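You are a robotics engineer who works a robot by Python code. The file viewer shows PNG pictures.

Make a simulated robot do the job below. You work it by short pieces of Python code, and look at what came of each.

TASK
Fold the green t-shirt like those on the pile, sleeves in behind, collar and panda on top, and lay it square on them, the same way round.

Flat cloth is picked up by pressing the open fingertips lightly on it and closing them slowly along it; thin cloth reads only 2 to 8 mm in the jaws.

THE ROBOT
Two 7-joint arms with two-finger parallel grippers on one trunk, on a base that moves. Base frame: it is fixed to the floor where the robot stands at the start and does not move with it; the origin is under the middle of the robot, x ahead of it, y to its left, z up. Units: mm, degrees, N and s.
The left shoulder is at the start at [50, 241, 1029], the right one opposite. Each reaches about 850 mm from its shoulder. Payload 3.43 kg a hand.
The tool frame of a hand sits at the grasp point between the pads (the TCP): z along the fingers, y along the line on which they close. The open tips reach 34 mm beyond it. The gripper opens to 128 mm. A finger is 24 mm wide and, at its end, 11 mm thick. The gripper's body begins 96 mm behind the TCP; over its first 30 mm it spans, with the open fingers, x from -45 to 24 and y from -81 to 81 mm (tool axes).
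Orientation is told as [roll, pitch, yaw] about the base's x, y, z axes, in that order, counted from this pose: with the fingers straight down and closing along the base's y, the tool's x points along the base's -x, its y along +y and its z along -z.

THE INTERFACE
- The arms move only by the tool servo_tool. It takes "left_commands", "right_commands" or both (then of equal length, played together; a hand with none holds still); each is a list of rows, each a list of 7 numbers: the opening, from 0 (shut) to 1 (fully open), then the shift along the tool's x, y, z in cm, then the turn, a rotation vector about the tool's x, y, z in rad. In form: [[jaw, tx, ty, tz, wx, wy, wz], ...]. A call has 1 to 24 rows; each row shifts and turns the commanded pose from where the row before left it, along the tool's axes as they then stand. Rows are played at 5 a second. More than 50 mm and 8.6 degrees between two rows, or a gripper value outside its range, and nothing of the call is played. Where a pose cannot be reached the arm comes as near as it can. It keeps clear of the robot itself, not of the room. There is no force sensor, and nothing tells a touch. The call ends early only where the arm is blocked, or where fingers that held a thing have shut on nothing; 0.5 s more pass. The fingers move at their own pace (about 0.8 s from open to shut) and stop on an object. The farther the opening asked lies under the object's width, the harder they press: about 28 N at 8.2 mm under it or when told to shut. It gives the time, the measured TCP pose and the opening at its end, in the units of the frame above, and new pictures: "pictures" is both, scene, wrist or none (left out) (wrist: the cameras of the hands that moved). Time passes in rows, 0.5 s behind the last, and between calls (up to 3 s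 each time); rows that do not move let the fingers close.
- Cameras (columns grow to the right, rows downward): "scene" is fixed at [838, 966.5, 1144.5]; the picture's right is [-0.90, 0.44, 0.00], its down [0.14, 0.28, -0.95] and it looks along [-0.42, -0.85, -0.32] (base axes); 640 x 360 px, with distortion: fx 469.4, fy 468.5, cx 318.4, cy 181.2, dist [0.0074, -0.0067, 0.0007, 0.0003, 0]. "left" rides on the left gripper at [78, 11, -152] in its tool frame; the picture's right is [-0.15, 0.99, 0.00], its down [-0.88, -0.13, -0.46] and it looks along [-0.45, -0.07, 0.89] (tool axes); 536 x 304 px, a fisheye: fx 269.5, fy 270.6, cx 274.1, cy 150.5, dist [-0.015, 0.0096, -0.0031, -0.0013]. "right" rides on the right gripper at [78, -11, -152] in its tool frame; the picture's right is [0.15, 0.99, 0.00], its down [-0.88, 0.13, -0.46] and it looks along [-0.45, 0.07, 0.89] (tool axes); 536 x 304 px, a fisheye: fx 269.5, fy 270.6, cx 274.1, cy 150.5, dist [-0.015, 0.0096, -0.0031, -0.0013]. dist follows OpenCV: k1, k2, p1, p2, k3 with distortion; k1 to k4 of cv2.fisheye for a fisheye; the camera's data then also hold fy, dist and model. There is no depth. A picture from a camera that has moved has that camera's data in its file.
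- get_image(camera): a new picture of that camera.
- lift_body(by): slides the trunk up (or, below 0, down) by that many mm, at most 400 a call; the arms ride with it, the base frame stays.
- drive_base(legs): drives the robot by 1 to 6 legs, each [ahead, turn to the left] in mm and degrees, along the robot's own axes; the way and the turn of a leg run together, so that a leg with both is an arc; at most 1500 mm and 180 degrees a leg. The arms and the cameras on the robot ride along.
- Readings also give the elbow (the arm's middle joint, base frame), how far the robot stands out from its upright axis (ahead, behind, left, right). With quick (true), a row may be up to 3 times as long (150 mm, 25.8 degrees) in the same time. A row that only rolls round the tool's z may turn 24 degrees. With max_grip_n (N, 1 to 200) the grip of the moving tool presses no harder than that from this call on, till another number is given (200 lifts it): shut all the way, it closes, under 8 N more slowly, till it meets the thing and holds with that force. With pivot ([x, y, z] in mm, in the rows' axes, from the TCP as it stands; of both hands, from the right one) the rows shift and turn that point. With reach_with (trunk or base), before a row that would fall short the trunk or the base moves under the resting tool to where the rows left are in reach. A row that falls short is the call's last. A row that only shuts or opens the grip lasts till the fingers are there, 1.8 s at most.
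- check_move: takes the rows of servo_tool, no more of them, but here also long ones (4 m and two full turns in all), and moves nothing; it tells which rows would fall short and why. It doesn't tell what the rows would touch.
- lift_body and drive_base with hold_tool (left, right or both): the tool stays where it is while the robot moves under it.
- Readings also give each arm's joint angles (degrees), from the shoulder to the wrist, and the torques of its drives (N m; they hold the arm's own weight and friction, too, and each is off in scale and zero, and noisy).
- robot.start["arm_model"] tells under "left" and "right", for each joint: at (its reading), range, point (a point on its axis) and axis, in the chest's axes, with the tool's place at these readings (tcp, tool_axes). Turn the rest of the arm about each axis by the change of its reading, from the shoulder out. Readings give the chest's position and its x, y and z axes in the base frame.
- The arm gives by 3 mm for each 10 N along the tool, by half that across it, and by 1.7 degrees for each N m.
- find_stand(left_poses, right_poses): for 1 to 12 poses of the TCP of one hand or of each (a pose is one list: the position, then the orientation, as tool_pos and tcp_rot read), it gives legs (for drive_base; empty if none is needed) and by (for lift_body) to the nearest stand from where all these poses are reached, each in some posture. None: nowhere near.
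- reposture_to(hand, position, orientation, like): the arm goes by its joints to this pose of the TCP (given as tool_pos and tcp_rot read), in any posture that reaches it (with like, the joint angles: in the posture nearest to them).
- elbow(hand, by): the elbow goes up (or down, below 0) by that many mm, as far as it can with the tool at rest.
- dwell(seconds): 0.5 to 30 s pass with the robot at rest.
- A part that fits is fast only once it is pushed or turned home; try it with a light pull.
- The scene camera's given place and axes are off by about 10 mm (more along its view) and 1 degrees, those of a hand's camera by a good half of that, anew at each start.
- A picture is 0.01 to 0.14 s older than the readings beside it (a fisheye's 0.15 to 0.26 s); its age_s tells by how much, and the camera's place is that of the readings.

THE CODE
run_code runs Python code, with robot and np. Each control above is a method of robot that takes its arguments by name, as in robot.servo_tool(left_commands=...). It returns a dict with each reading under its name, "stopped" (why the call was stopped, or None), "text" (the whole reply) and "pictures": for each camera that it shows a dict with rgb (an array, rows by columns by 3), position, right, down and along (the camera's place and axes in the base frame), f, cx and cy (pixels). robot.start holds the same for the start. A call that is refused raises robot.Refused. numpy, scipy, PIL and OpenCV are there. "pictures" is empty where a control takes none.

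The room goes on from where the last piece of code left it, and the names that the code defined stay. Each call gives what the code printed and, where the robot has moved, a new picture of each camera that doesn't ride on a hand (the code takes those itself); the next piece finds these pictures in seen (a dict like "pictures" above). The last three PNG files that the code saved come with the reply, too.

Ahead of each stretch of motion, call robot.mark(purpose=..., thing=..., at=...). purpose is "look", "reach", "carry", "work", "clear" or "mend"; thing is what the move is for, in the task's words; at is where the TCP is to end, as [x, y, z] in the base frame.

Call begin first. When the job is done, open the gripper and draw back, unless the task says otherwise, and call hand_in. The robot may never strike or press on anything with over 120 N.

Request:
begin()

```text
The code runs in /workdir/runs/start0.
t: 0.0
left_tool_pos: [339.5, 410.5, 1073.3]
left_tcp_rot: [0.0, 0.0, 0.1]
left_grip_width: 128.0
left_joint angles: [5.3, 134.1, 11.4, 96.3, 136.3, -98.9, 12.7]
left_joint torques: [4.45, 10.61, 3.38, -5.21, 0.03, -0.02, 0.02]
left_elbow: [49.0, 461.0, 1249.0]
right_tool_pos: [300.4, 52.7, 1055.4]
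right_tcp_rot: [0.1, 0.0, 0.0]
right_grip_width: 128.0
right_joint angles: [132.1, 4.0, -85.2, 88.0, -47.9, 97.5, -91.2]
right_joint torques: [13.57, 4.29, 4.78, -2.68, -0.01, 0.02, 0.06]
right_elbow: [279.0, -243.0, 1239.0]
trunk travel left (down, up): [-200.0, 201.0]
robot x, y, heading: [-1.8, -5.9, 0.1]
stands out: [380.0, 280.0, 530.0, 300.0]
chest position: [0.0, 0.0, 1029.0]
chest axes: [[1.0, 0.0, 0.0], [0.0, 1.0, 0.0], [0.0, 0.0, 1.0]]
at 0 s; pictures: scene
```

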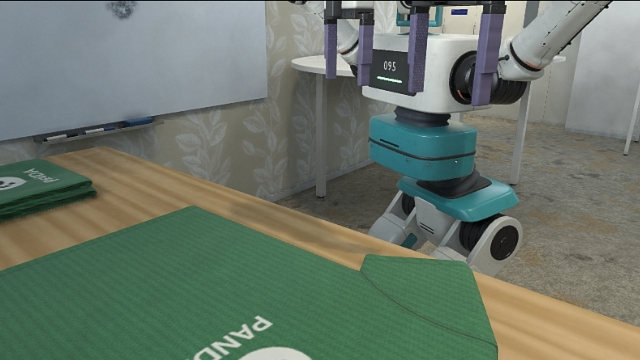

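```python
from PIL import Image
import json
print(robot.start.keys())
for k,v in robot.start.items():
    if k not in('pictures','text'): print(k,v)
def save(p,name,s=2):
    im=Image.fromarray(p['rgb']); im=im.resize((im.width*s,im.height*s),Image.LANCZOS); im.save(name)
P={}
for c in ['scene','left','right']:
    r=robot.get_image(camera=c)
    p=r['pictures'][c]; P[c]=p
    print({k:v for k,v in p.items() if k!='rgb'})
    save(p,c+'0.png')
```

```text
dict_keys(['stopped', 'text', 't', 'left_tool_pos', 'left_tcp_rot', 'left_grip_width', 'left_joint angles', 'left_joint torques', 'left_elbow', 'right_tool_pos', 'right_tcp_rot', 'right_grip_width', 'right_joint angles', 'right_joint torques', 'right_elbow', 'trunk travel left (down, up)', 'robot x, y, heading', 'stands out', 'chest position', 'chest axes', 'pictures', 'arm_model'])
stopped None
t 0.0
left_tool_pos [339.5, 410.5, 1073.3]
left_tcp_rot [0.0, 0.0, 0.1]
left_grip_width 128.0
left_joint angles [5.3, 134.1, 11.4, 96.3, 136.3, -98.9, 12.7]
left_joint torques [4.45, 10.61, 3.38, -5.21, 0.03, -0.02, 0.02]
left_elbow [49.0, 461.0, 1249.0]
right_tool_pos [300.4, 52.7, 1055.4]
right_tcp_rot [0.1, 0.0, 0.0]
right_grip_width 128.0
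right_joint angles [132.1, 4.0, -85.2, 88.0, -47.9, 97.5, -91.2]
right_joint torques [13.57, 4.29, 4.78, -2.68, -0.01, 0.02, 0.06]
right_elbow [279.0, -243.0, 1239.0]
trunk travel left (down, up) [-200.0, 201.0]
robot x, y, heading [-1.8, -5.9, 0.1]
stands out [380.0, 280.0, 530.0, 300.0]
chest position [0.0, 0.0, 1029.0]
chest axes [[1.0, 0.0, 0.0], [0.0, 1.0, 0.0], [0.0, 0.0, 1.0]]
arm_model {'left': {'at': [5.32, 134.13, 11.37, 96.27, 136.31, -98.87, 12.67], 'range': [[-66.0, 170.0], [-23.0, 147.0], [-147.0, 147.0], [2.0, 144.0], [-164.0, 164.0], [-115.0, 115.0], [-172.0, 172.0]], 'point': [[50.0, 176.7, 0.0], [50.0, 241.1, 0.0], [44.0, 307.9, 64.5], [49.2, 460.9, 219.5], [142.6, 454.3, 248.7], [339.4, 410.4, 280.2], [339.4, 410.4, 225.2]], 'axis': [[0.0, -1.0, 0.0], [0.9957, 0.0, 0.0928], [0.0646, -0.7178, -0.6933], [0.2616, 0.6826, -0.6824], [-0.9643, 0.2148, -0.1547], [-0.2174, -0.9761, -0.0001], [-0.0006, 0.0, 1.0]], 'slides': [False, False, False, False, False, False, False], 'tcp': [339.5, 410.4, 44.2], 'tool_axes': [[-1.0, -0.0019, -0.0006], [-0.0019, 1.0, 0.0], [0.0006, 0.0, -1.0]]}, 'right': {'at': [132.11, 3.98, -85.19, 88.0, -47.89, 97.51, -91.16], 'range': [[-66.0, 170.0], [-23.0, 147.0], [-147.0, 147.0], [2.0, 144.0], [-164.0, 164.0], [-115.0, 115.0], [-172.0, 172.0]], 'point': [[50.0, -176.8, 0.0], [50.0, -241.2, 0.0], [118.8, -247.6, 62.2], [279.3, -242.8, 209.5], [296.1, -149.7, 235.5], [300.4, 52.4, 262.4], [300.4, 52.5, 207.4]], 'axis': [[0.0, -1.0, 0.0], [0.6705, 0.0, -0.7419], [0.7401, -0.0695, 0.6689], [-0.6725, -0.0837, 0.7354], [0.0208, 0.991, 0.1319], [-0.9998, 0.021, -0.0001], [0.0001, 0.0012, -1.0]], 'slides': [False, False, False, False, False, False, False], 'tcp': [300.4, 52.7, 26.4], 'tool_axes': [[-1.0, 0.0008, -0.0001], [0.0008, 1.0, 0.0012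], [0.0001, 0.0012, -1.0]]}}
{'position': array([ 838. ,  966.5, 1144.5]), 'right': array([-0.8959,  0.4443,  0.    ]), 'down': array([ 0.1403,  0.2829, -0.9488]), 'along': array([-0.4216, -0.85  , -0.3158]), 'f': 469.4, 'cx': 318.4, 'cy': 181.2, 'fy': 468.5, 'dist': array([ 0.0074, -0.0067,  0.0007,  0.0003,  0.    ]), 'model': 'radial', 'age_s': 0.102}
{'position': array([ 262.5,  421.2, 1225.4]), 'right': array([ 1.450e-01,  9.894e-01, -1.000e-04]), 'down': array([ 0.8799, -0.129 ,  0.4572]), 'along': array([ 0.4523, -0.0664, -0.8894]), 'f': 269.5, 'cx': 274.1, 'cy': 150.5, 'fy': 270.6, 'dist': array([-0.015 ,  0.0096, -0.0031, -0.0013]), 'model': 'fisheye', 'age_s': 0.211}
{'position': array([ 221.9,   40.2, 1208.9]), 'right': array([-1.451e-01,  9.894e-01,  6.000e-04]), 'down': array([0.8802, 0.1287, 0.4568]), 'along': array([ 0.4519,  0.0668, -0.8896]), 'f': 269.5, 'cx': 274.1, 'cy': 150.5, 'fy': 270.6, 'dist': array([-0.015 ,  0.0096, -0.0031, -0.0013]), 'model': 'fisheye', 'age_s': 0.228}
at 0 s; pictures: scene0.png, left0.png, right0.png
```

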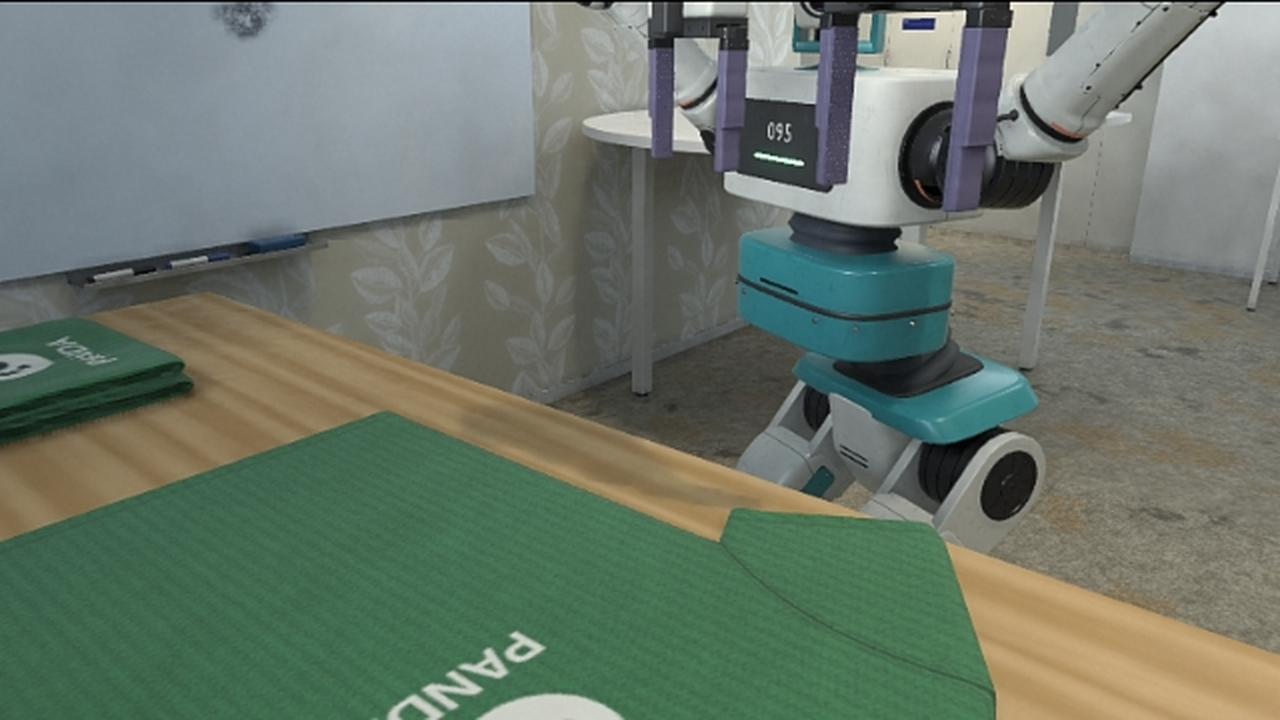

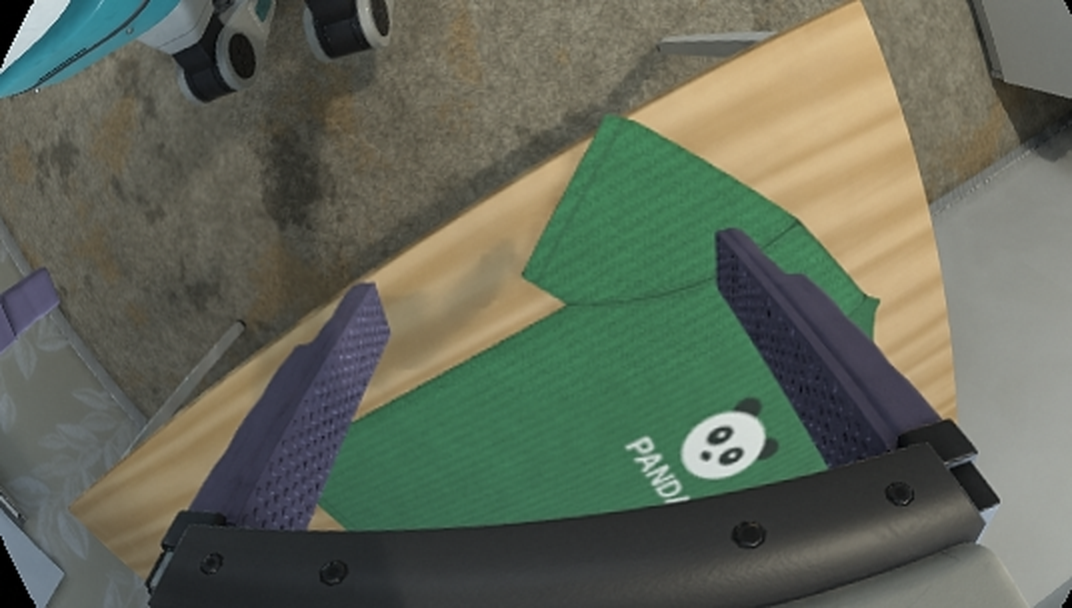

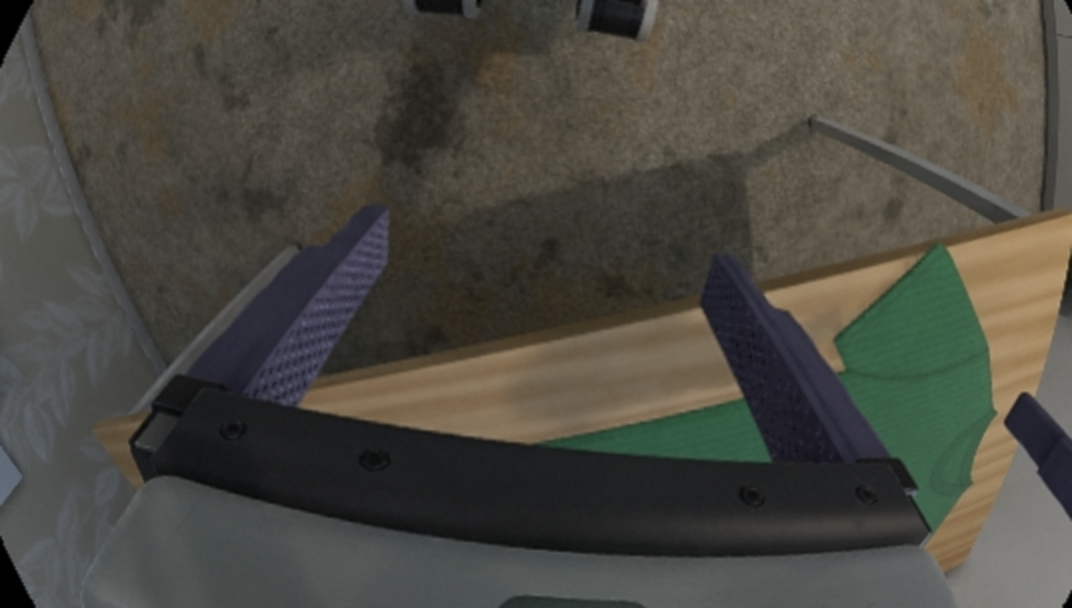

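```python
import cv2
def ray(p,u,v):
    K=np.array([[p['f'],0,p['cx']],[0,p['fy'],p['cy']],[0,0,1.]])
    pt=np.array([[[u,v]]],float)
    if p['model']=='fisheye':
        xd=(u-p['cx'])/p['f']; yd=(v-p['cy'])/p['fy']; td=np.hypot(xd,yd); th=td; k=p['dist']
        for _ in range(20): th=td/(1+k[0]*th**2+k[1]*th**4+k[2]*th**6+k[3]*th**8)
        c=np.array([np.sin(th)*xd/max(td,1e-9),np.sin(th)*yd/max(td,1e-9),np.cos(th)])
    else:
        n=cv2.undistortPoints(pt,K,np.array(p['dist']))[0,0]; c=np.array([n[0],n[1],1.])
    d=c[0]*np.array(p['right'])+c[1]*np.array(p['down'])+c[2]*np.array(p['along'])
    return np.array(p['position'],float),d/np.linalg.norm(d)
def proj(p,X):
    X=np.atleast_2d(np.array(X,float))-np.array(p['position'])
    c=np.stack([X@np.array(p['right']),X@np.array(p['down']),X@np.array(p['along'])],-1)
    k=p['dist']
    if p['model']=='fisheye':
        r=np.hypot(c[:,0],c[:,1]); th=np.arctan2(r,c[:,2]); td=th*(1+k[0]*th**2+k[1]*th**4+k[2]*th**6+k[3]*th**8)
        s=td/np.maximum(r,1e-9); x=c[:,0]*s;y=c[:,1]*s
        bad=th>1.5
    else:
        x=c[:,0]/c[:,2];y=c[:,1]/c[:,2];r2=x*x+y*y
        bad=(c[:,2]<=0)|(r2>1.5)
        f=1+k[0]*r2+k[1]*r2*r2+k[4]*r2**3
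        x,y=x*f+2*k[2]*x*y+k[3]*(r2+2*x*x), y*f+k[2]*(r2+2*y*y)+2*k[3]*x*y
    o=np.stack([p['cx']+p['f']*x,p['cy']+p['fy']*y],-1); o[bad]=-1e4
    return o
def onz(p,u,v,z):
    o,d=ray(p,u,v); return o+d*(z-o[2])/d[2]
def tri(obs):
    A=np.zeros((3,3));b=np.zeros(3);R=[]
    for p,u,v in obs:
        o,d=ray(p,u,v);M=np.eye(3)-np.outer(d,d);A+=M;b+=M@o;R.append((o,M))
    X=np.linalg.solve(A,b); return X.round(1),[round(float(np.linalg.norm(M@(X-o))),1) for o,M in R]
def h(u,v,s=2): return ((u+.5)/s-.5,(v+.5)/s-.5)
S,L,R_=P['scene'],P['left'],P['right']
print('sleeve out low',tri([(S,*h(733,509)),(L,*h(523,275)),(R_,*h(835,341))]))
print('armpit',tri([(S,*h(722,543)),(L,*h(567,304)),(R_,*h(845,371))]))
print('shoulder',tri([(S,*h(995,692)),(L,*h(797,219)),(R_,*h(988,348))]))
print('tip',tri([(S,*h(930,523)),(L,*h(612,115)),(R_,*h(942,243))]))
print('table corner',tri([(S,*h(207,292)),(L,*h(70,511)),(R_,*h(95,429))]))
print('neck',tri([(L,*h(879,299)),(R_,*h(996,413))]))
```

```text
sleeve out low (array([450.8, 371.1, 781.7]), [2.6, 7.0, 9.1])
armpit (array([486.7, 407. , 777.4]), [1.4, 8.2, 7.3])
shoulder (array([432.4, 633.7, 775.7]), [1.4, 6.7, 5.7])
tip (array([320.8, 463.8, 782. ]), [3.3, 5.7, 8.3])
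table corner (array([ 797.7, -612.4,  777.1]), [12.0, 19.1, 30.4])
neck (array([533. , 739.1, 776.1]), [5.6, 5.6])
at 0 s; pictures: none, as the robot has not moved
```

```python
from PIL import ImageDraw
def top(p,z,xr=(200,1400),yr=(-800,1000),res=1.5,grid=100,frame=None):
    # picture: up=+x, left=+y
    xs=np.arange(xr[1],xr[0],-res); ys=np.arange(yr[1],yr[0],-res)
    X,Y=np.meshgrid(xs,ys,indexing='ij')
    pts=np.stack([X.ravel(),Y.ravel(),np.full(X.size,z)],-1)
    if frame is not None: pts=frame(pts)
    uv=proj(p,pts).reshape(X.shape+(2,)).astype(np.float32)
    im=cv2.remap(p['rgb'],uv[...,0],uv[...,1],cv2.INTER_CUBIC)
    im=Image.fromarray(im)
    if grid:
        d=ImageDraw.Draw(im,'RGBA')
        for x in range(int(np.ceil(xr[0]/grid))*grid,int(xr[1])+1,grid):
            r=(xr[1]-x)/res; d.line([(0,r),(im.width,r)],fill=(255,255,255,70)); d.text((2,r),str(x),fill=(255,255,0,255))
        for y in range(int(np.ceil(yr[0]/grid))*grid,int(yr[1])+1,grid):
            c=(yr[1]-y)/res; d.line([(c,0),(c,im.height)],fill=(255,255,255,70)); d.text((c+2,2),str(y),fill=(255,255,0,255))
    return im
for c in P: top(P[c],777).save('top_'+c+'.png')
```

```text
at 0 s; pictures: top_scene.png, top_left.png, top_right.png
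```

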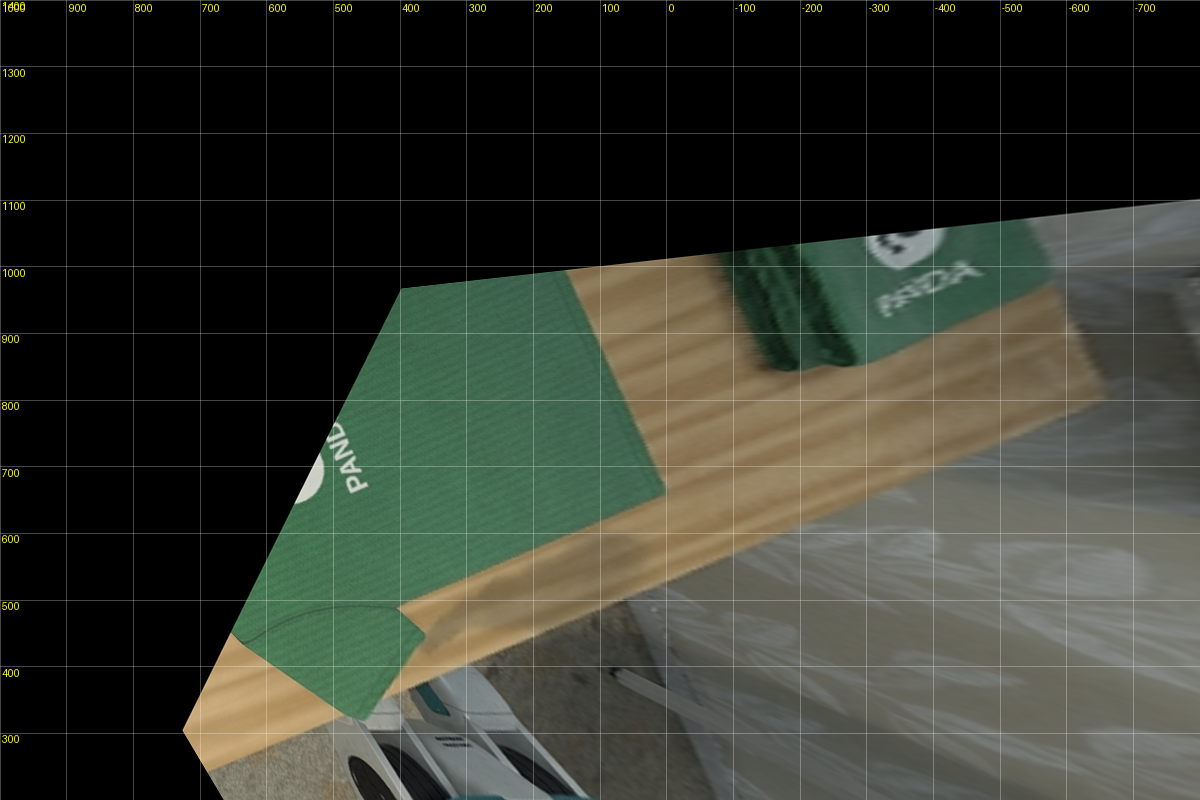

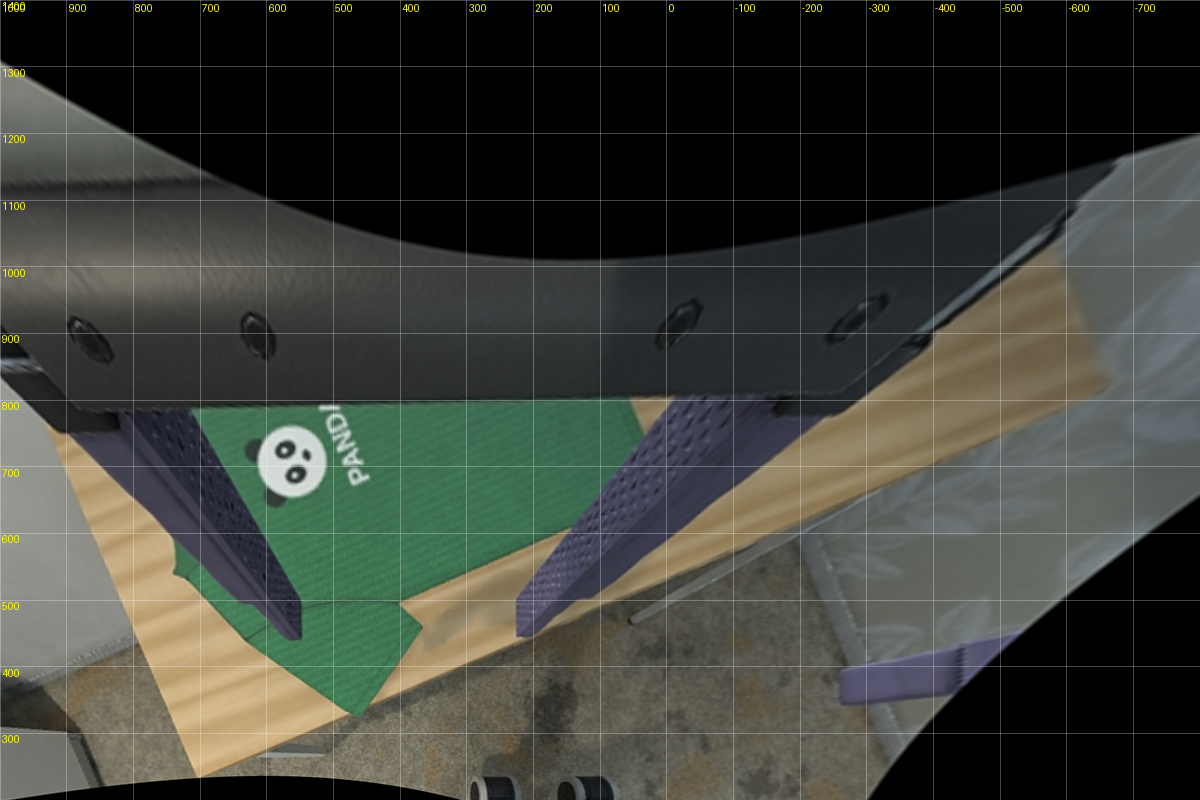

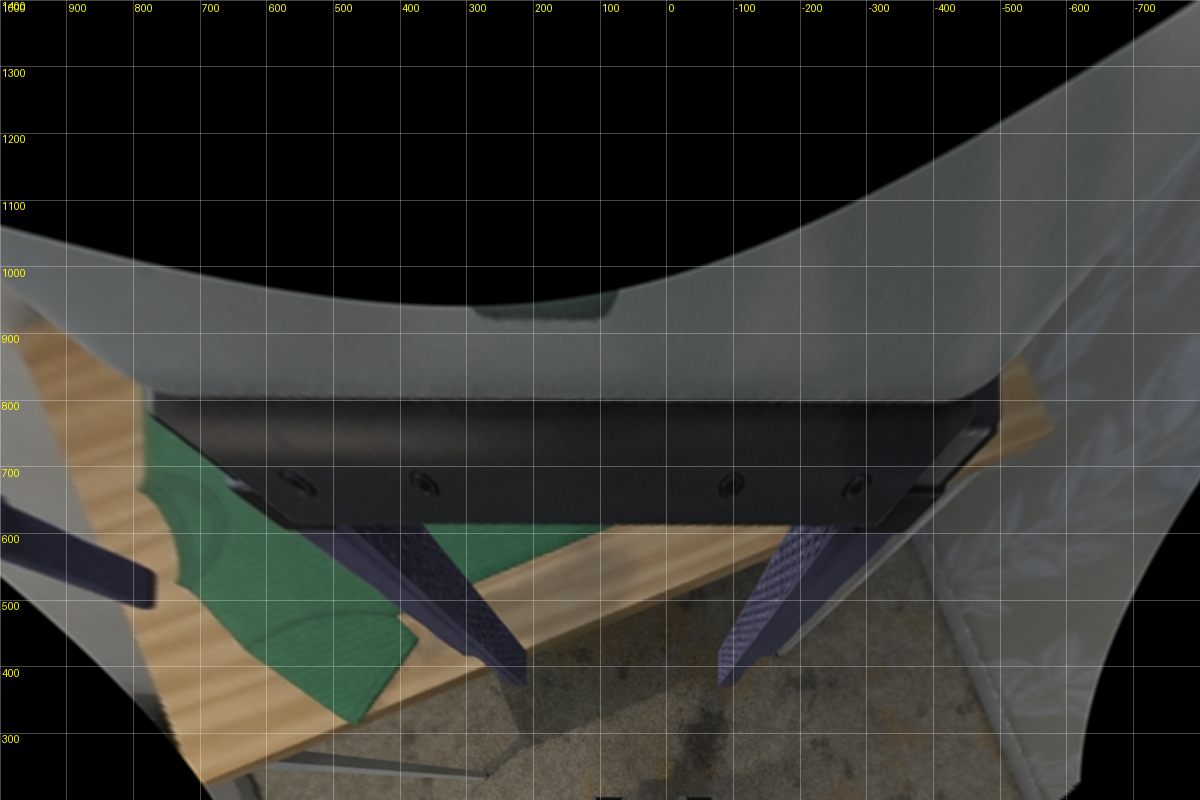

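```python
def ony(p,u,v,y):
    o,d=ray(p,u,v); return (o+d*(y-o[1])/d[1]).round()
print('display',ony(S,*h(780,140),-6))
print('waist front',ony(S,*h(778,287),-6),ony(S,*h(785,345),-6))
print('knee',ony(S,*h(850,405),-6),ony(S,*h(852,457),-6))
print('wheels',onz(L,*h(210,100),40).round(),onz(L,*h(345,57),40).round(),onz(R_,*h(445,14),40).round(),onz(R_,*h(615,36),40).round())
print('legs',onz(L,*h(662,46),0).round(),onz(R_,*h(812,122),0).round(),onz(L,*h(240,326),0).round(),onz(R_,*h(293,248),0).round())
for nm,p,a,b in [('S',S,(207,292),(1279,653)),('L',L,(70,511),(861,2)),('S side',S,(385,411),(722,543))]:
    A=onz(p,*h(*a),777);B=onz(p,*h(*b),777);d=B-A;print(nm,A.round(),B.round(),np.degrees(np.arctan2(-d[0],d[1])))
im=Image.fromarray(S['rgb']).crop((0,130,140,240)).resize((1120,880),Image.BICUBIC);im.save('a.png')
TH=np.radians(22.7)
def W(p):
    p=np.array(p,float);c,s=np.cos(TH),np.sin(TH);return p@np.array([[c,s,0],[-s,c,0],[0,0,1]])
def T(p):
    p=np.array(p,float);c,s=np.cos(TH),np.sin(TH);return p@np.array([[c,-s,0],[s,c,0],[0,0,1]])
top(S,815,(600,1100),(-850,-350),0.6,50,W).save('b.png')
top(L,777,(400,1100),(-300,600),0.8,50,W).save('c.png')
```

```text
display [ 162.   -6. 1041.]
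waist front [154.  -6. 856.] [138.  -6. 776.]
knee [ 22.  -6. 671.] [ 11.  -6. 589.]
wheels [ 192. -415.   40.] [196. -28.  40.] [ 178. -186.   40.] [178. 175.  40.]
legs [292. 672.   0.] [265. 689.   0.] [ 833. -590.    0.] [ 778. -550.    0.]
S [ 805. -653.  777.] [241. 689. 777.] 22.814755685521156
L [ 826. -659.  777.] [236. 706. 777.] 23.386918790074418
S side [663.   4. 777.] [487. 409. 777.] 23.42960278651435
at 0 s; pictures: a.png, b.png, c.png
```

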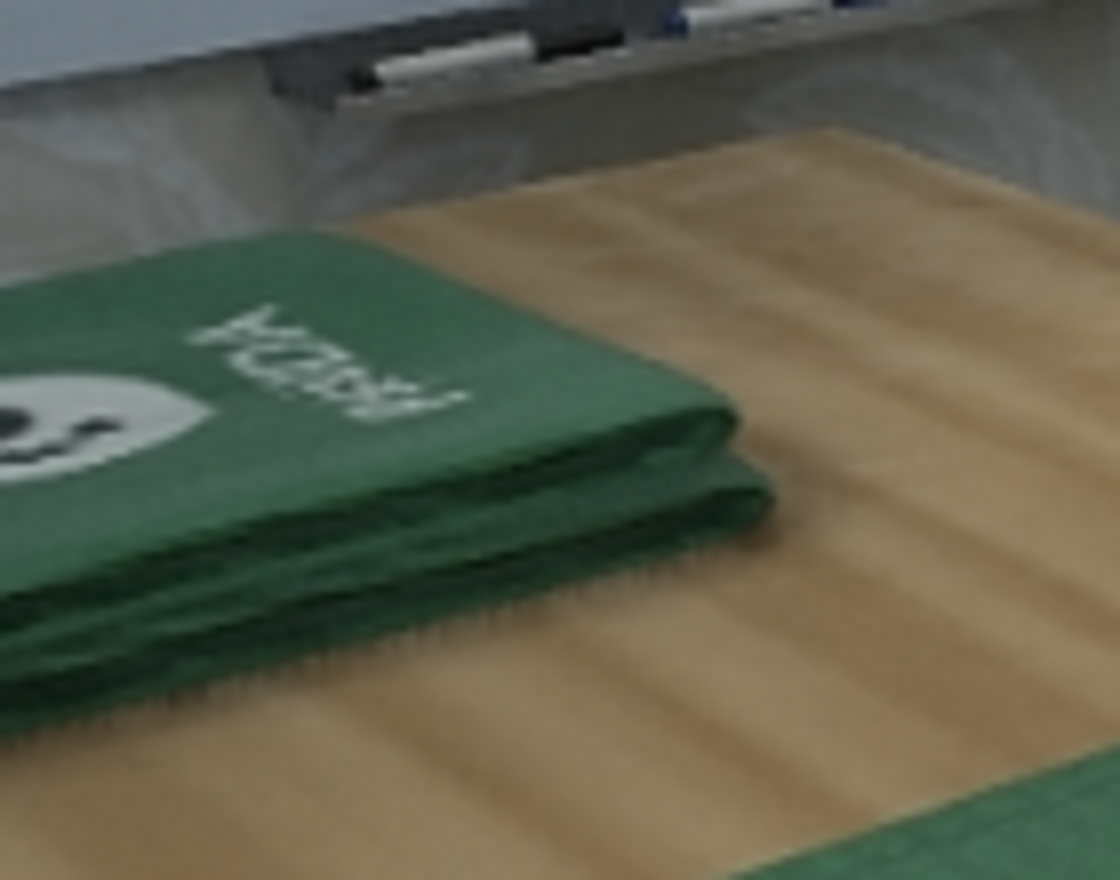

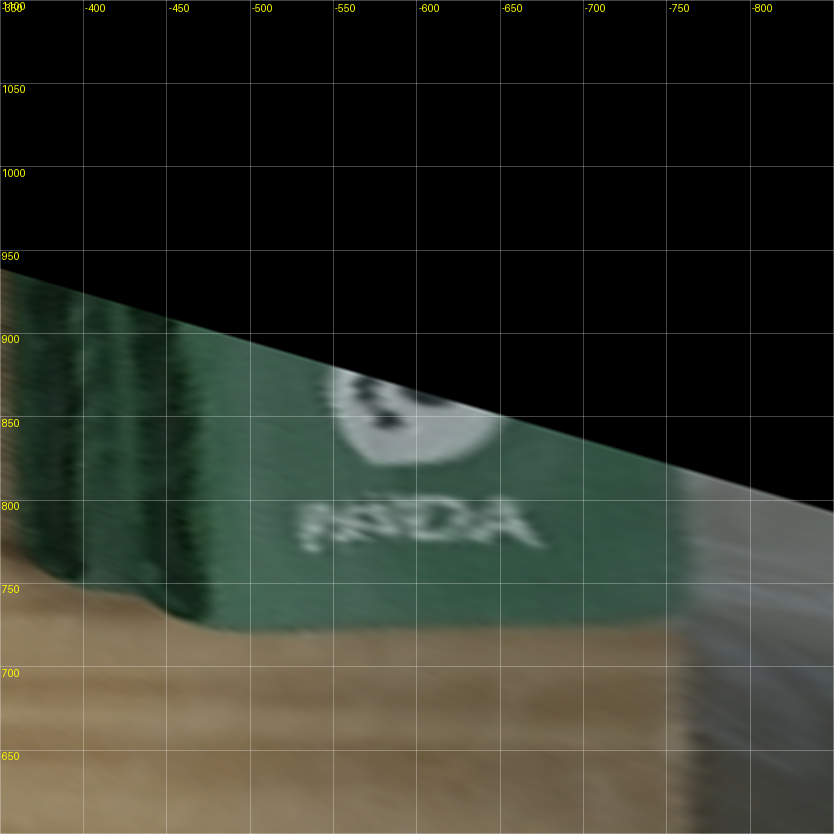

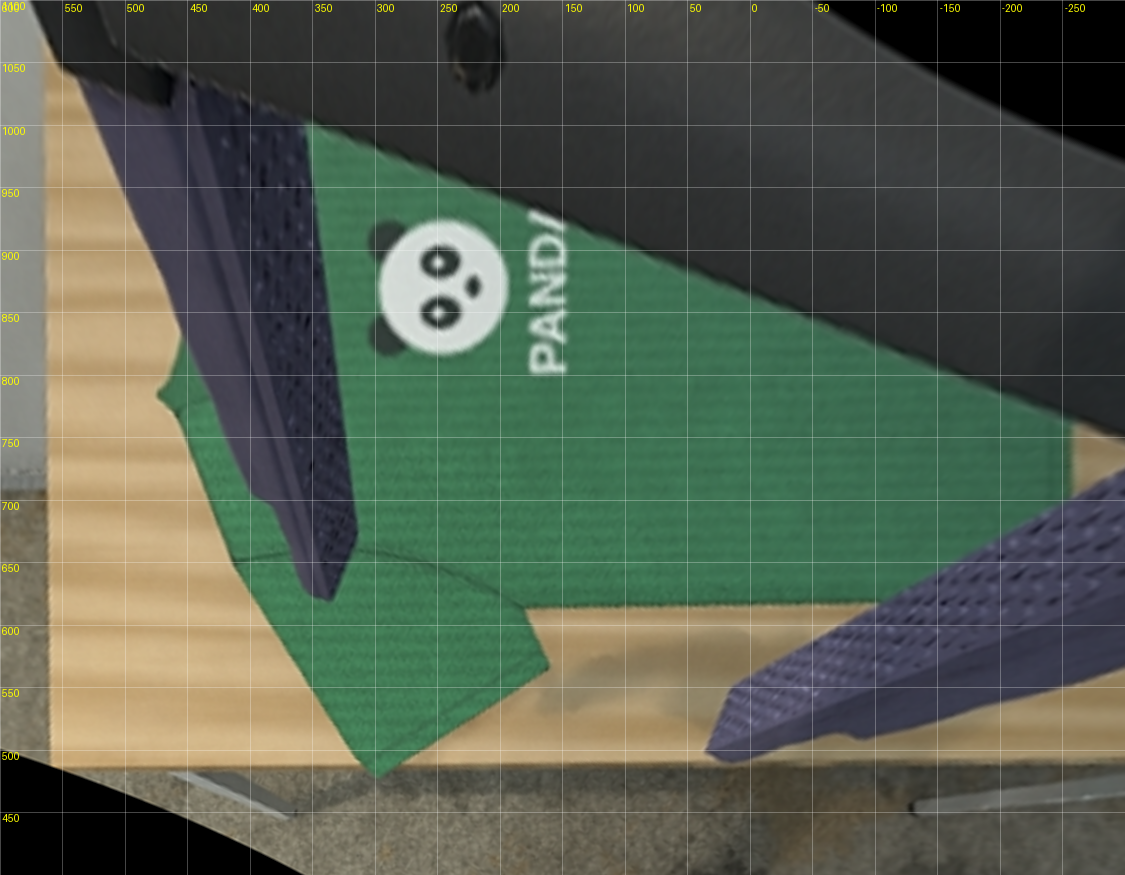

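```python
from scipy.spatial.transform import Rotation as Rot, Slerp
TH=np.radians(23.0)
R0=np.diag([-1.,1,-1])
def Rof(rpy): return Rot.from_euler('xyz',rpy,degrees=True).as_matrix()@R0
def rpyof(R): return Rot.from_matrix(R@R0.T).as_euler('xyz',degrees=True)
def Rz(a): return Rot.from_euler('z',a,degrees=True).as_matrix()
def Ry(a): return Rot.from_euler('y',a,degrees=True).as_matrix()
def Rx(a): return Rot.from_euler('x',a,degrees=True).as_matrix()
def show(r):
    for k in ['stopped','t']: print(k,r[k],end='; ')
    print()
    for s in ['left','right']:
        print(s,'T',T(r[s+'_tool_pos']).round(1),'rot',r[s+'_tcp_rot'],'w',r[s+'_grip_width'],'q',r[s+'_joint angles'],'tq',r[s+'_joint torques'],'elb',T(r[s+'_elbow']).round())
    b=r['robot x, y, heading'];print('base',T([b[0],b[1],0]).round(1),round(b[2]-np.degrees(TH),1),'chest',T(r['chest position']).round(),r['stands out'])
robot.mark(purpose="reach",thing="green t-shirt",at=W([600,330,1073]).tolist())
r=robot.drive_base(legs=[[272,22.9]])
show(r); last=r
for c in ['left','right']:
    P[c+'1']=robot.get_image(camera=c)['pictures'][c]; save(P[c+'1'],c+'1.png')
```

```text
stopped None; t 2.2; 
left T [ 602.4  357.1 1073.2] rot [0.0, 0.0, 23.2] w 128.0 q [5.4, 134.1, 11.3, 96.3, 136.3, -98.9, 12.7] tq [4.86, 10.56, 3.27, -5.13, 0.03, -0.02, -0.01] elb [ 312.  407. 1248.]
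right T [ 5.6410e+02 -8.0000e-01  1.0551e+03] rot [0.1, 0.0, 23.0] w 128.0 q [132.1, 4.0, -85.2, 88.0, -47.9, 97.5, -91.2] tq [14.18, 5.23, 4.55, -2.69, 0.01, 0.04, 0.06] elb [ 543. -297. 1238.]
base [265.3 -51.4   0. ] 0.0 chest [ 264.  -54. 1029.] [380.0, 280.0, 530.0, 300.0]
at 2 s; pictures: scene, left1.png, right1.png
```

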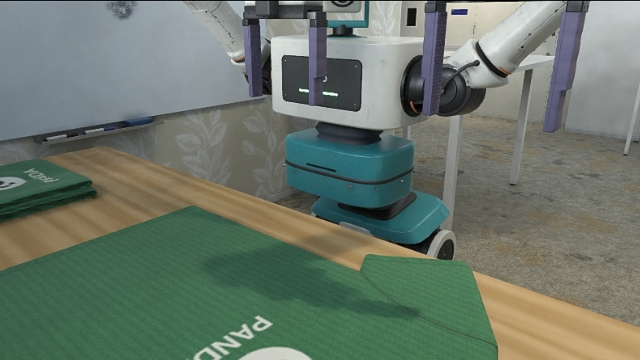

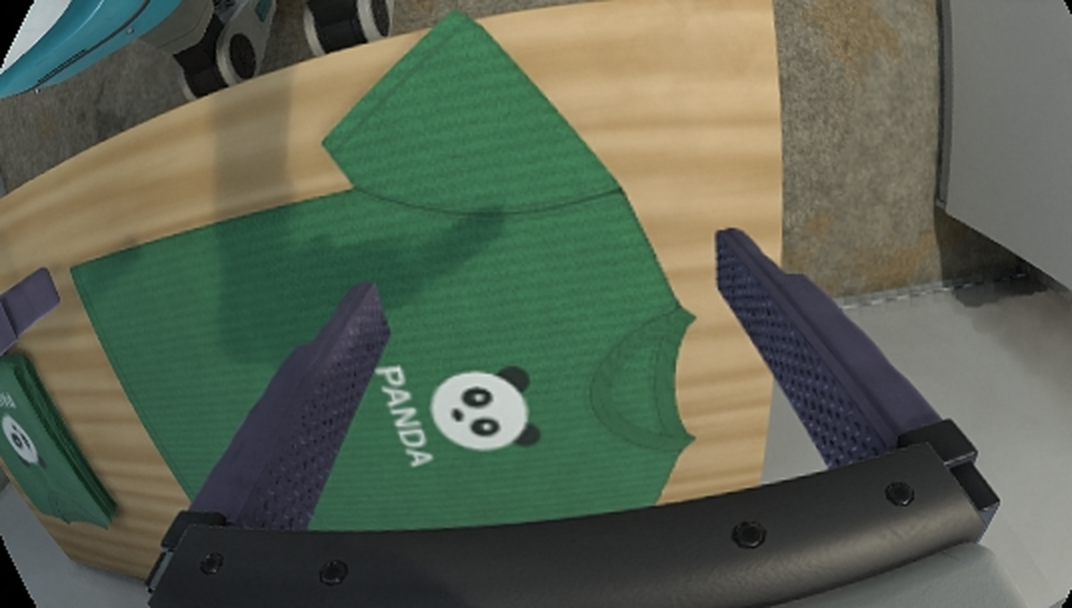

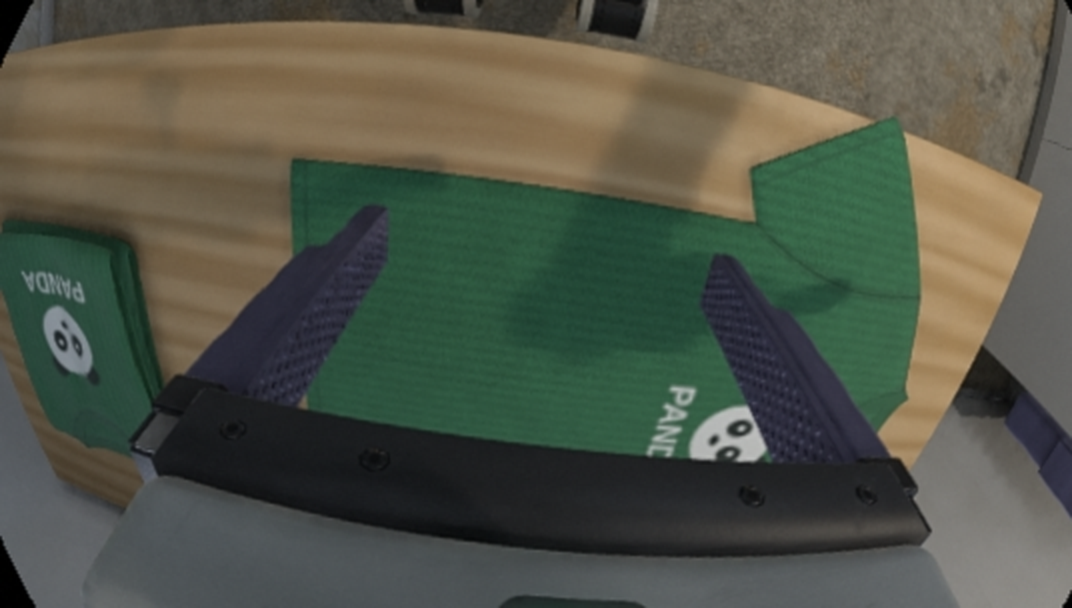

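```python
np.set_printoptions(suppress=True,linewidth=160)
from scipy.optimize import least_squares
L1,R1=P['left1'],P['right1']
S['cam']='scene';L['cam']=L1['cam']='left';R_['cam']=R1['cam']='right'
OBS={ # name: (on cloth plane?, [(pic,u,v)] in 2x px)
'slv_low':[(S,733,509),(L,523,275),(R_,835,341),(L1,322,144),(R1,751,169)],
'armpit':[(S,722,543),(L,567,304),(R_,845,371),(L1,354,189),(R1,756,222)],
'shoulder':[(S,995,692),(L,797,219),(R_,988,348),(L1,622,189),(R1,919,297)],
'neck1':[(L,880,299),(R_,997,413),(L1,696,318),(R1,908,397)],
'neck2':[(R_,973,483),(L1,696,438)],
'hem1':[(S,385,411),(L1,71,268),(R1,292,159)],
'eye1':[(L,720,436),(L1,477,397),(R1,739,428)],
'eye2':[(L,727,461),(L1,485,427),(R1,731,453)],
'nose':[(L,705,456),(L1,458,414),(R1,712,439)],
't_cornerL':[(L,861,2),(R1,1042,194)],
't_cornerR':[(S,207,292),(L,70,511),(R_,95,429)],
}
CAL={'scene':np.zeros(6),'left':np.zeros(6),'right':np.zeros(6)}
def cal(p,C=None):
    c=(C or CAL)[p['cam']]; A=np.stack([p['right'],p['down'],p['along']],1)
    U,_,Vt=np.linalg.svd(A);A=U@Vt
    q=dict(p); q['position']=np.array(p['position'])+A@c[:3]
    A2=A@Rot.from_rotvec(np.radians(c[3:])).as_matrix(); q['right'],q['down'],q['along']=A2.T
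    return q
def bundle(OBS,extra=None):
    names=list(OBS)
    x0=np.r_[np.zeros(18),777,np.concatenate([onz(OBS[n][0][0],*h(*OBS[n][0][1:]),777)[:2] for n in names])]
    def f(x):
        C={'scene':x[:6],'left':x[6:12],'right':x[12:18]};res=[]
        for i,n in enumerate(names):
            X=np.r_[x[19+2*i:21+2*i],x[18]-(3 if n.startswith('t_') else 0)]
            for p,u,v in OBS[n]: res+=list((proj(cal(p,C),X)[0]-h(u,v))/0.6)
        res+=list(x[:3]/8)+list(x[3:6]/0.7)
        for o in (6,12): res+=list(x[o:o+3]/4)+list(x[o+3:o+6]/0.5)
        if extra: res+=list(extra(C))
        return np.array(res)
    s=least_squares(f,x0,loss='soft_l1');x=s.x
    cov=np.linalg.inv(s.jac.T@s.jac)
    CAL.update({'scene':x[:6],'left':x[6:12],'right':x[12:18]})
    print({k:v.round(2) for k,v in CAL.items()},'z',x[18].round(1),'+-',np.sqrt(cov[18,18]).round(1),'rms',np.sqrt(np.mean(s.fun**2)).round(2))
    for i,n in enumerate(names): print(n,T(np.r_[x[19+2*i:21+2*i],x[18]]).round(1))
    return x[18]
ZC=bundle(OBS)
for nm,o in [('pile nose',[(S,10,370),(R1,64,325)]),('pile panda',[(L1,18,438),(R1,68,341)]),('near left',[(S,183,361),(R1,112,244)])]:
    X,e=tri([(cal(p),*h(u,v)) for p,u,v in o]);print(nm,T(X).round(),e)
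top(cal(R1),822,(650,1200),(-850,-350),0.6,50,W).save('b.png')
top(cal(L1),ZC,(450,1200),(-350,600),0.8,50,W).save('c.png')
top(cal(R1),ZC,(450,1200),(-350,600),0.8,50,W).save('a.png')
```

```text
{'scene': array([-1.11, -3.09, 12.9 , -0.56,  0.61, -0.13]), 'left': array([ 0.96, -4.17,  4.27,  0.89,  0.55,  0.21]), 'right': array([-2.4 ,  5.31, -3.42, -0.46, -0.05, -0.69])} z 776.9 +- 5.7 rms 1.0
slv_low [560.5 170.5 776.9]
armpit [606.5 189.6 776.9]
shoulder [644.5 417.4 776.9]
neck1 [777.5 478.6 776.9]
neck2 [931.8 479.2 776.9]
hem1 [ 611.1 -229.6  776.9]
eye1 [838.  253.6 776.9]
eye2 [877.1 252.9 776.9]
nose [857.1 227.7 776.9]
t_cornerL [487.3 567.4 776.9]
t_cornerR [ 493.  -852.7  776.9]
pile nose [ 838. -596.  798.] [0.0, 0.0]
pile panda [ 842. -568.  818.] [2.0, 2.0]
near left [ 710. -457.  804.] [3.4, 3.4]
at 2 s; pictures: b.png, c.png, a.png
```

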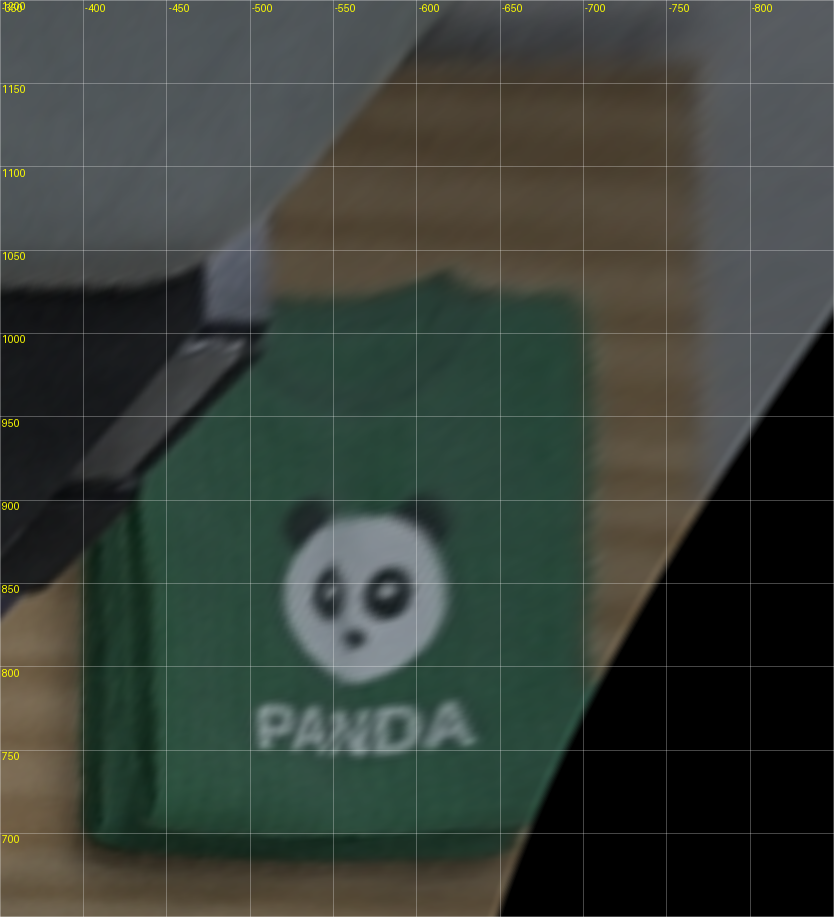

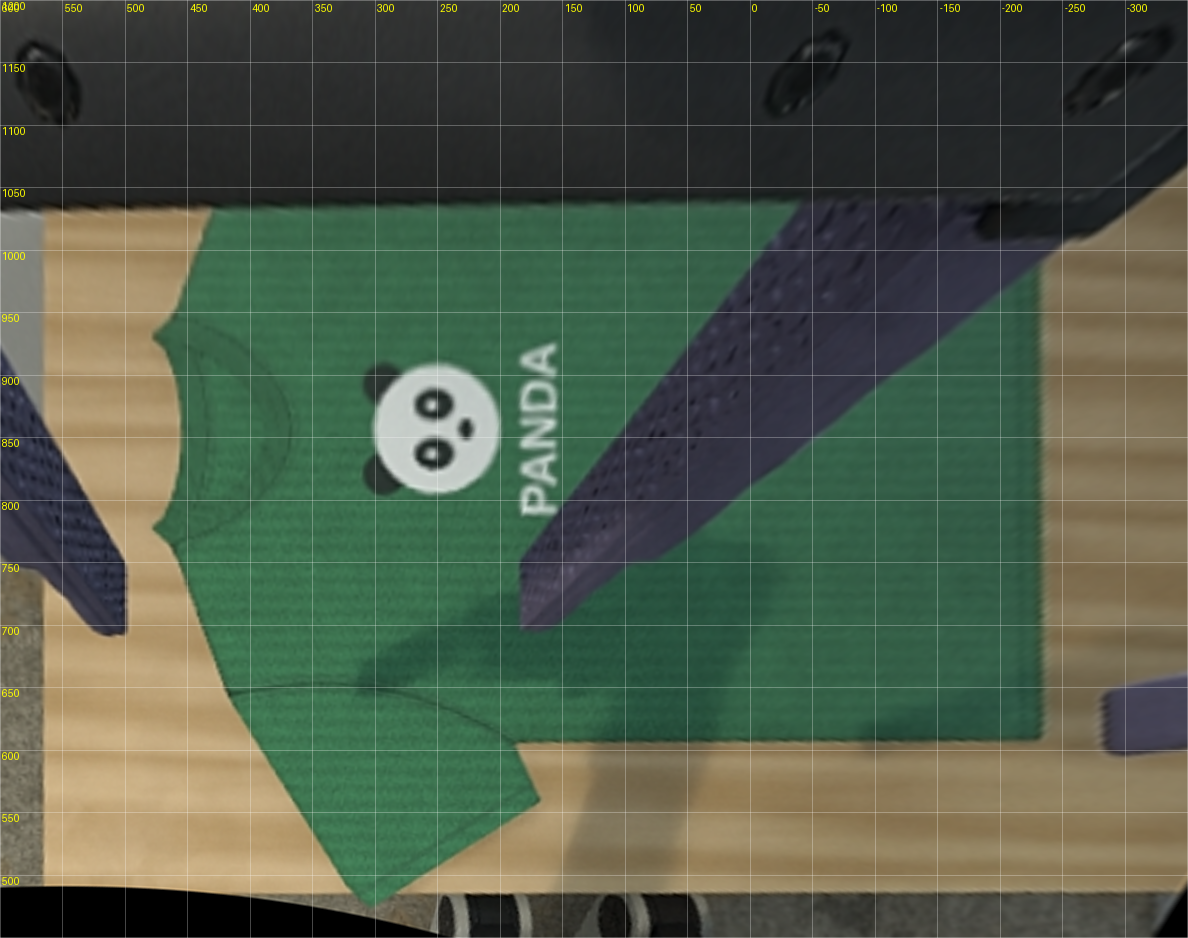

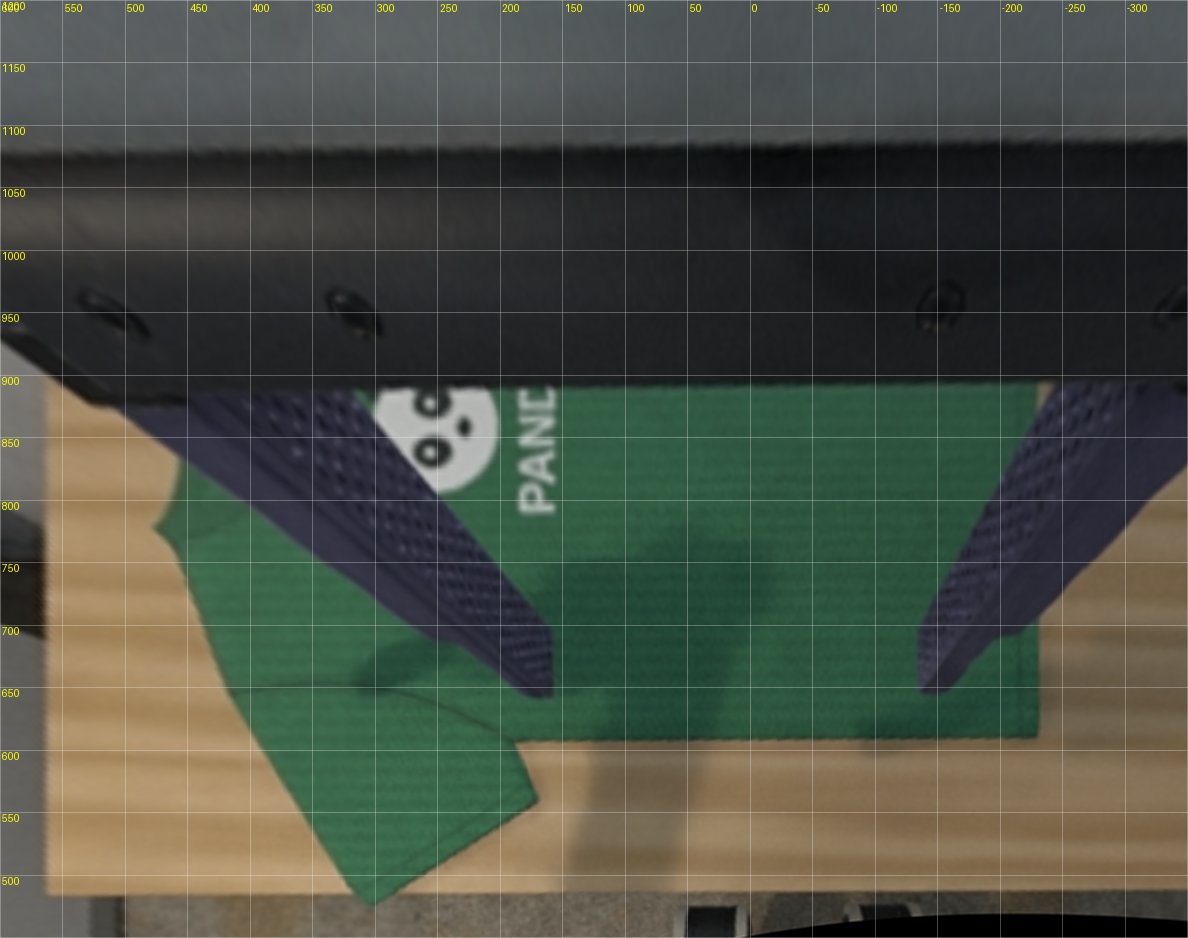

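```python
RT=Rz(np.degrees(TH))
def O(yaw=0,tilt=0,roll=0): # orientation in table frame -> base frame; tilt: fingers toward +u ; roll: fingers toward +v
    return RT@Ry(-tilt)@Rx(roll)@Rz(yaw)@R0
CMD={}
def sync(r,sides=('left','right')):
    for s in sides: CMD[s]=[np.array(r[s+'_tool_pos'],float),Rof(r[s+'_tcp_rot']),CMD[s][2] if s in CMD else r[s+'_grip_width']]
sync(last)
def rows_of(start,poses):
    p,R,_=start;out=[]
    for p2,R2,w in poses:
        out.append([float(np.clip(w/128,0,1))]+list(map(float,R.T@(p2-p)/10))+list(map(float,Rot.from_matrix(R.T@R2).as_rotvec())))
        p,R=p2,R2
    return out
def seg(start,pT,R,w,n,ease=True):
    p0,Ra,w0=start;p1=W(pT);R=Ra if R is None else R;w=w0 if w is None else w
    rv=Rot.from_matrix(Ra.T@R).as_rotvec();out=[]
    for i in range(1,n+1):
        t=i/n
        if ease: t=0.5*t+0.5*(0.5-0.5*np.cos(np.pi*t))
        out.append([p0+(p1-p0)*t,Ra@Rot.from_rotvec(rv*t).as_matrix(),w0+(w-w0)*t])
    return out
def path(side,wps,ease=True,start=None):
    cur=start or CMD[side];out=[]
    for pT,R,w,n in wps:
        out+=seg(cur,pT,R,w,n,ease);cur=out[-1]
    return out
def play(left=None,right=None,check=False,**kw):
    global last
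    a={}
    if left: a['left_commands']=rows_of(CMD['left'],left)
    if right: a['right_commands']=rows_of(CMD['right'],right)
    if check: 
        r=robot.check_move(**a);print(r['text']);return r
    r=robot.servo_tool(**a,**kw);last=r
    if left: CMD['left']=list(left[-1])
    if right: CMD['right']=list(right[-1])
    show(r)
    for s in ('left','right'): print(s,'err',T(np.array(r[s+'_tool_pos'])-CMD[s][0]).round(1),np.degrees(Rot.from_matrix(Rof(r[s+'_tcp_rot'])@CMD[s][1].T).as_rotvec()).round(1))
    if r['stopped']: print(r['text'])
    return r
def snap(tag,cams=('left','right'),s=2):
    for c in cams:
        p=robot.get_image(camera=c)['pictures'][c];p['cam']=c;P[c+tag]=p
        p['tool']=None if c=='scene' else (np.array(last[c+'_tool_pos']),Rof(last[c+'_tcp_rot']),last[c+'_grip_width'])
        if s: save(p,c+tag+'.png',s)
print(rpyof(O(0)),rpyof(O(-90)),last['left_tcp_rot'])
lp=path('left',[([718,425,811],O(-90),64,1),([600,330,1350],O(-90,30),0,1),([860,330,1080],O(-90,30),0,1),([550,330,810],O(-90,45),0,1)])
rp=path('right',[([718,-212,811],O(90),64,1),([600,-307,1350],O(90,30),0,1),([860,-307,1080],O(90,30),0,1),([550,-307,810],O(90,45),0,1)])
play(lp,rp,check=True);
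```

```text
[ 0.  0. 23.] [  0.   0. -67.] [0.0, 0.0, 23.2]
left hand would fall short: row 2, 4 (row 2: joint 2, 6 at its end (1 is at the shoulder); short by 5.0 mm and 0.0 degrees; the last pose is in reach with the trunk moved by 150.0 mm; with reach_with the robot looks for a place from which the rows are in reach)
right hand would fall short: row 1, 2, 3, 4 (row 1: joint 7 at its end (1 is at the shoulder); short by 87.0 mm and 21.0 degrees; the last pose is in reach with the trunk moved by 200.0 mm; with reach_with the robot looks for a place from which the rows are in reach)
at 2 s; pictures: scene
```

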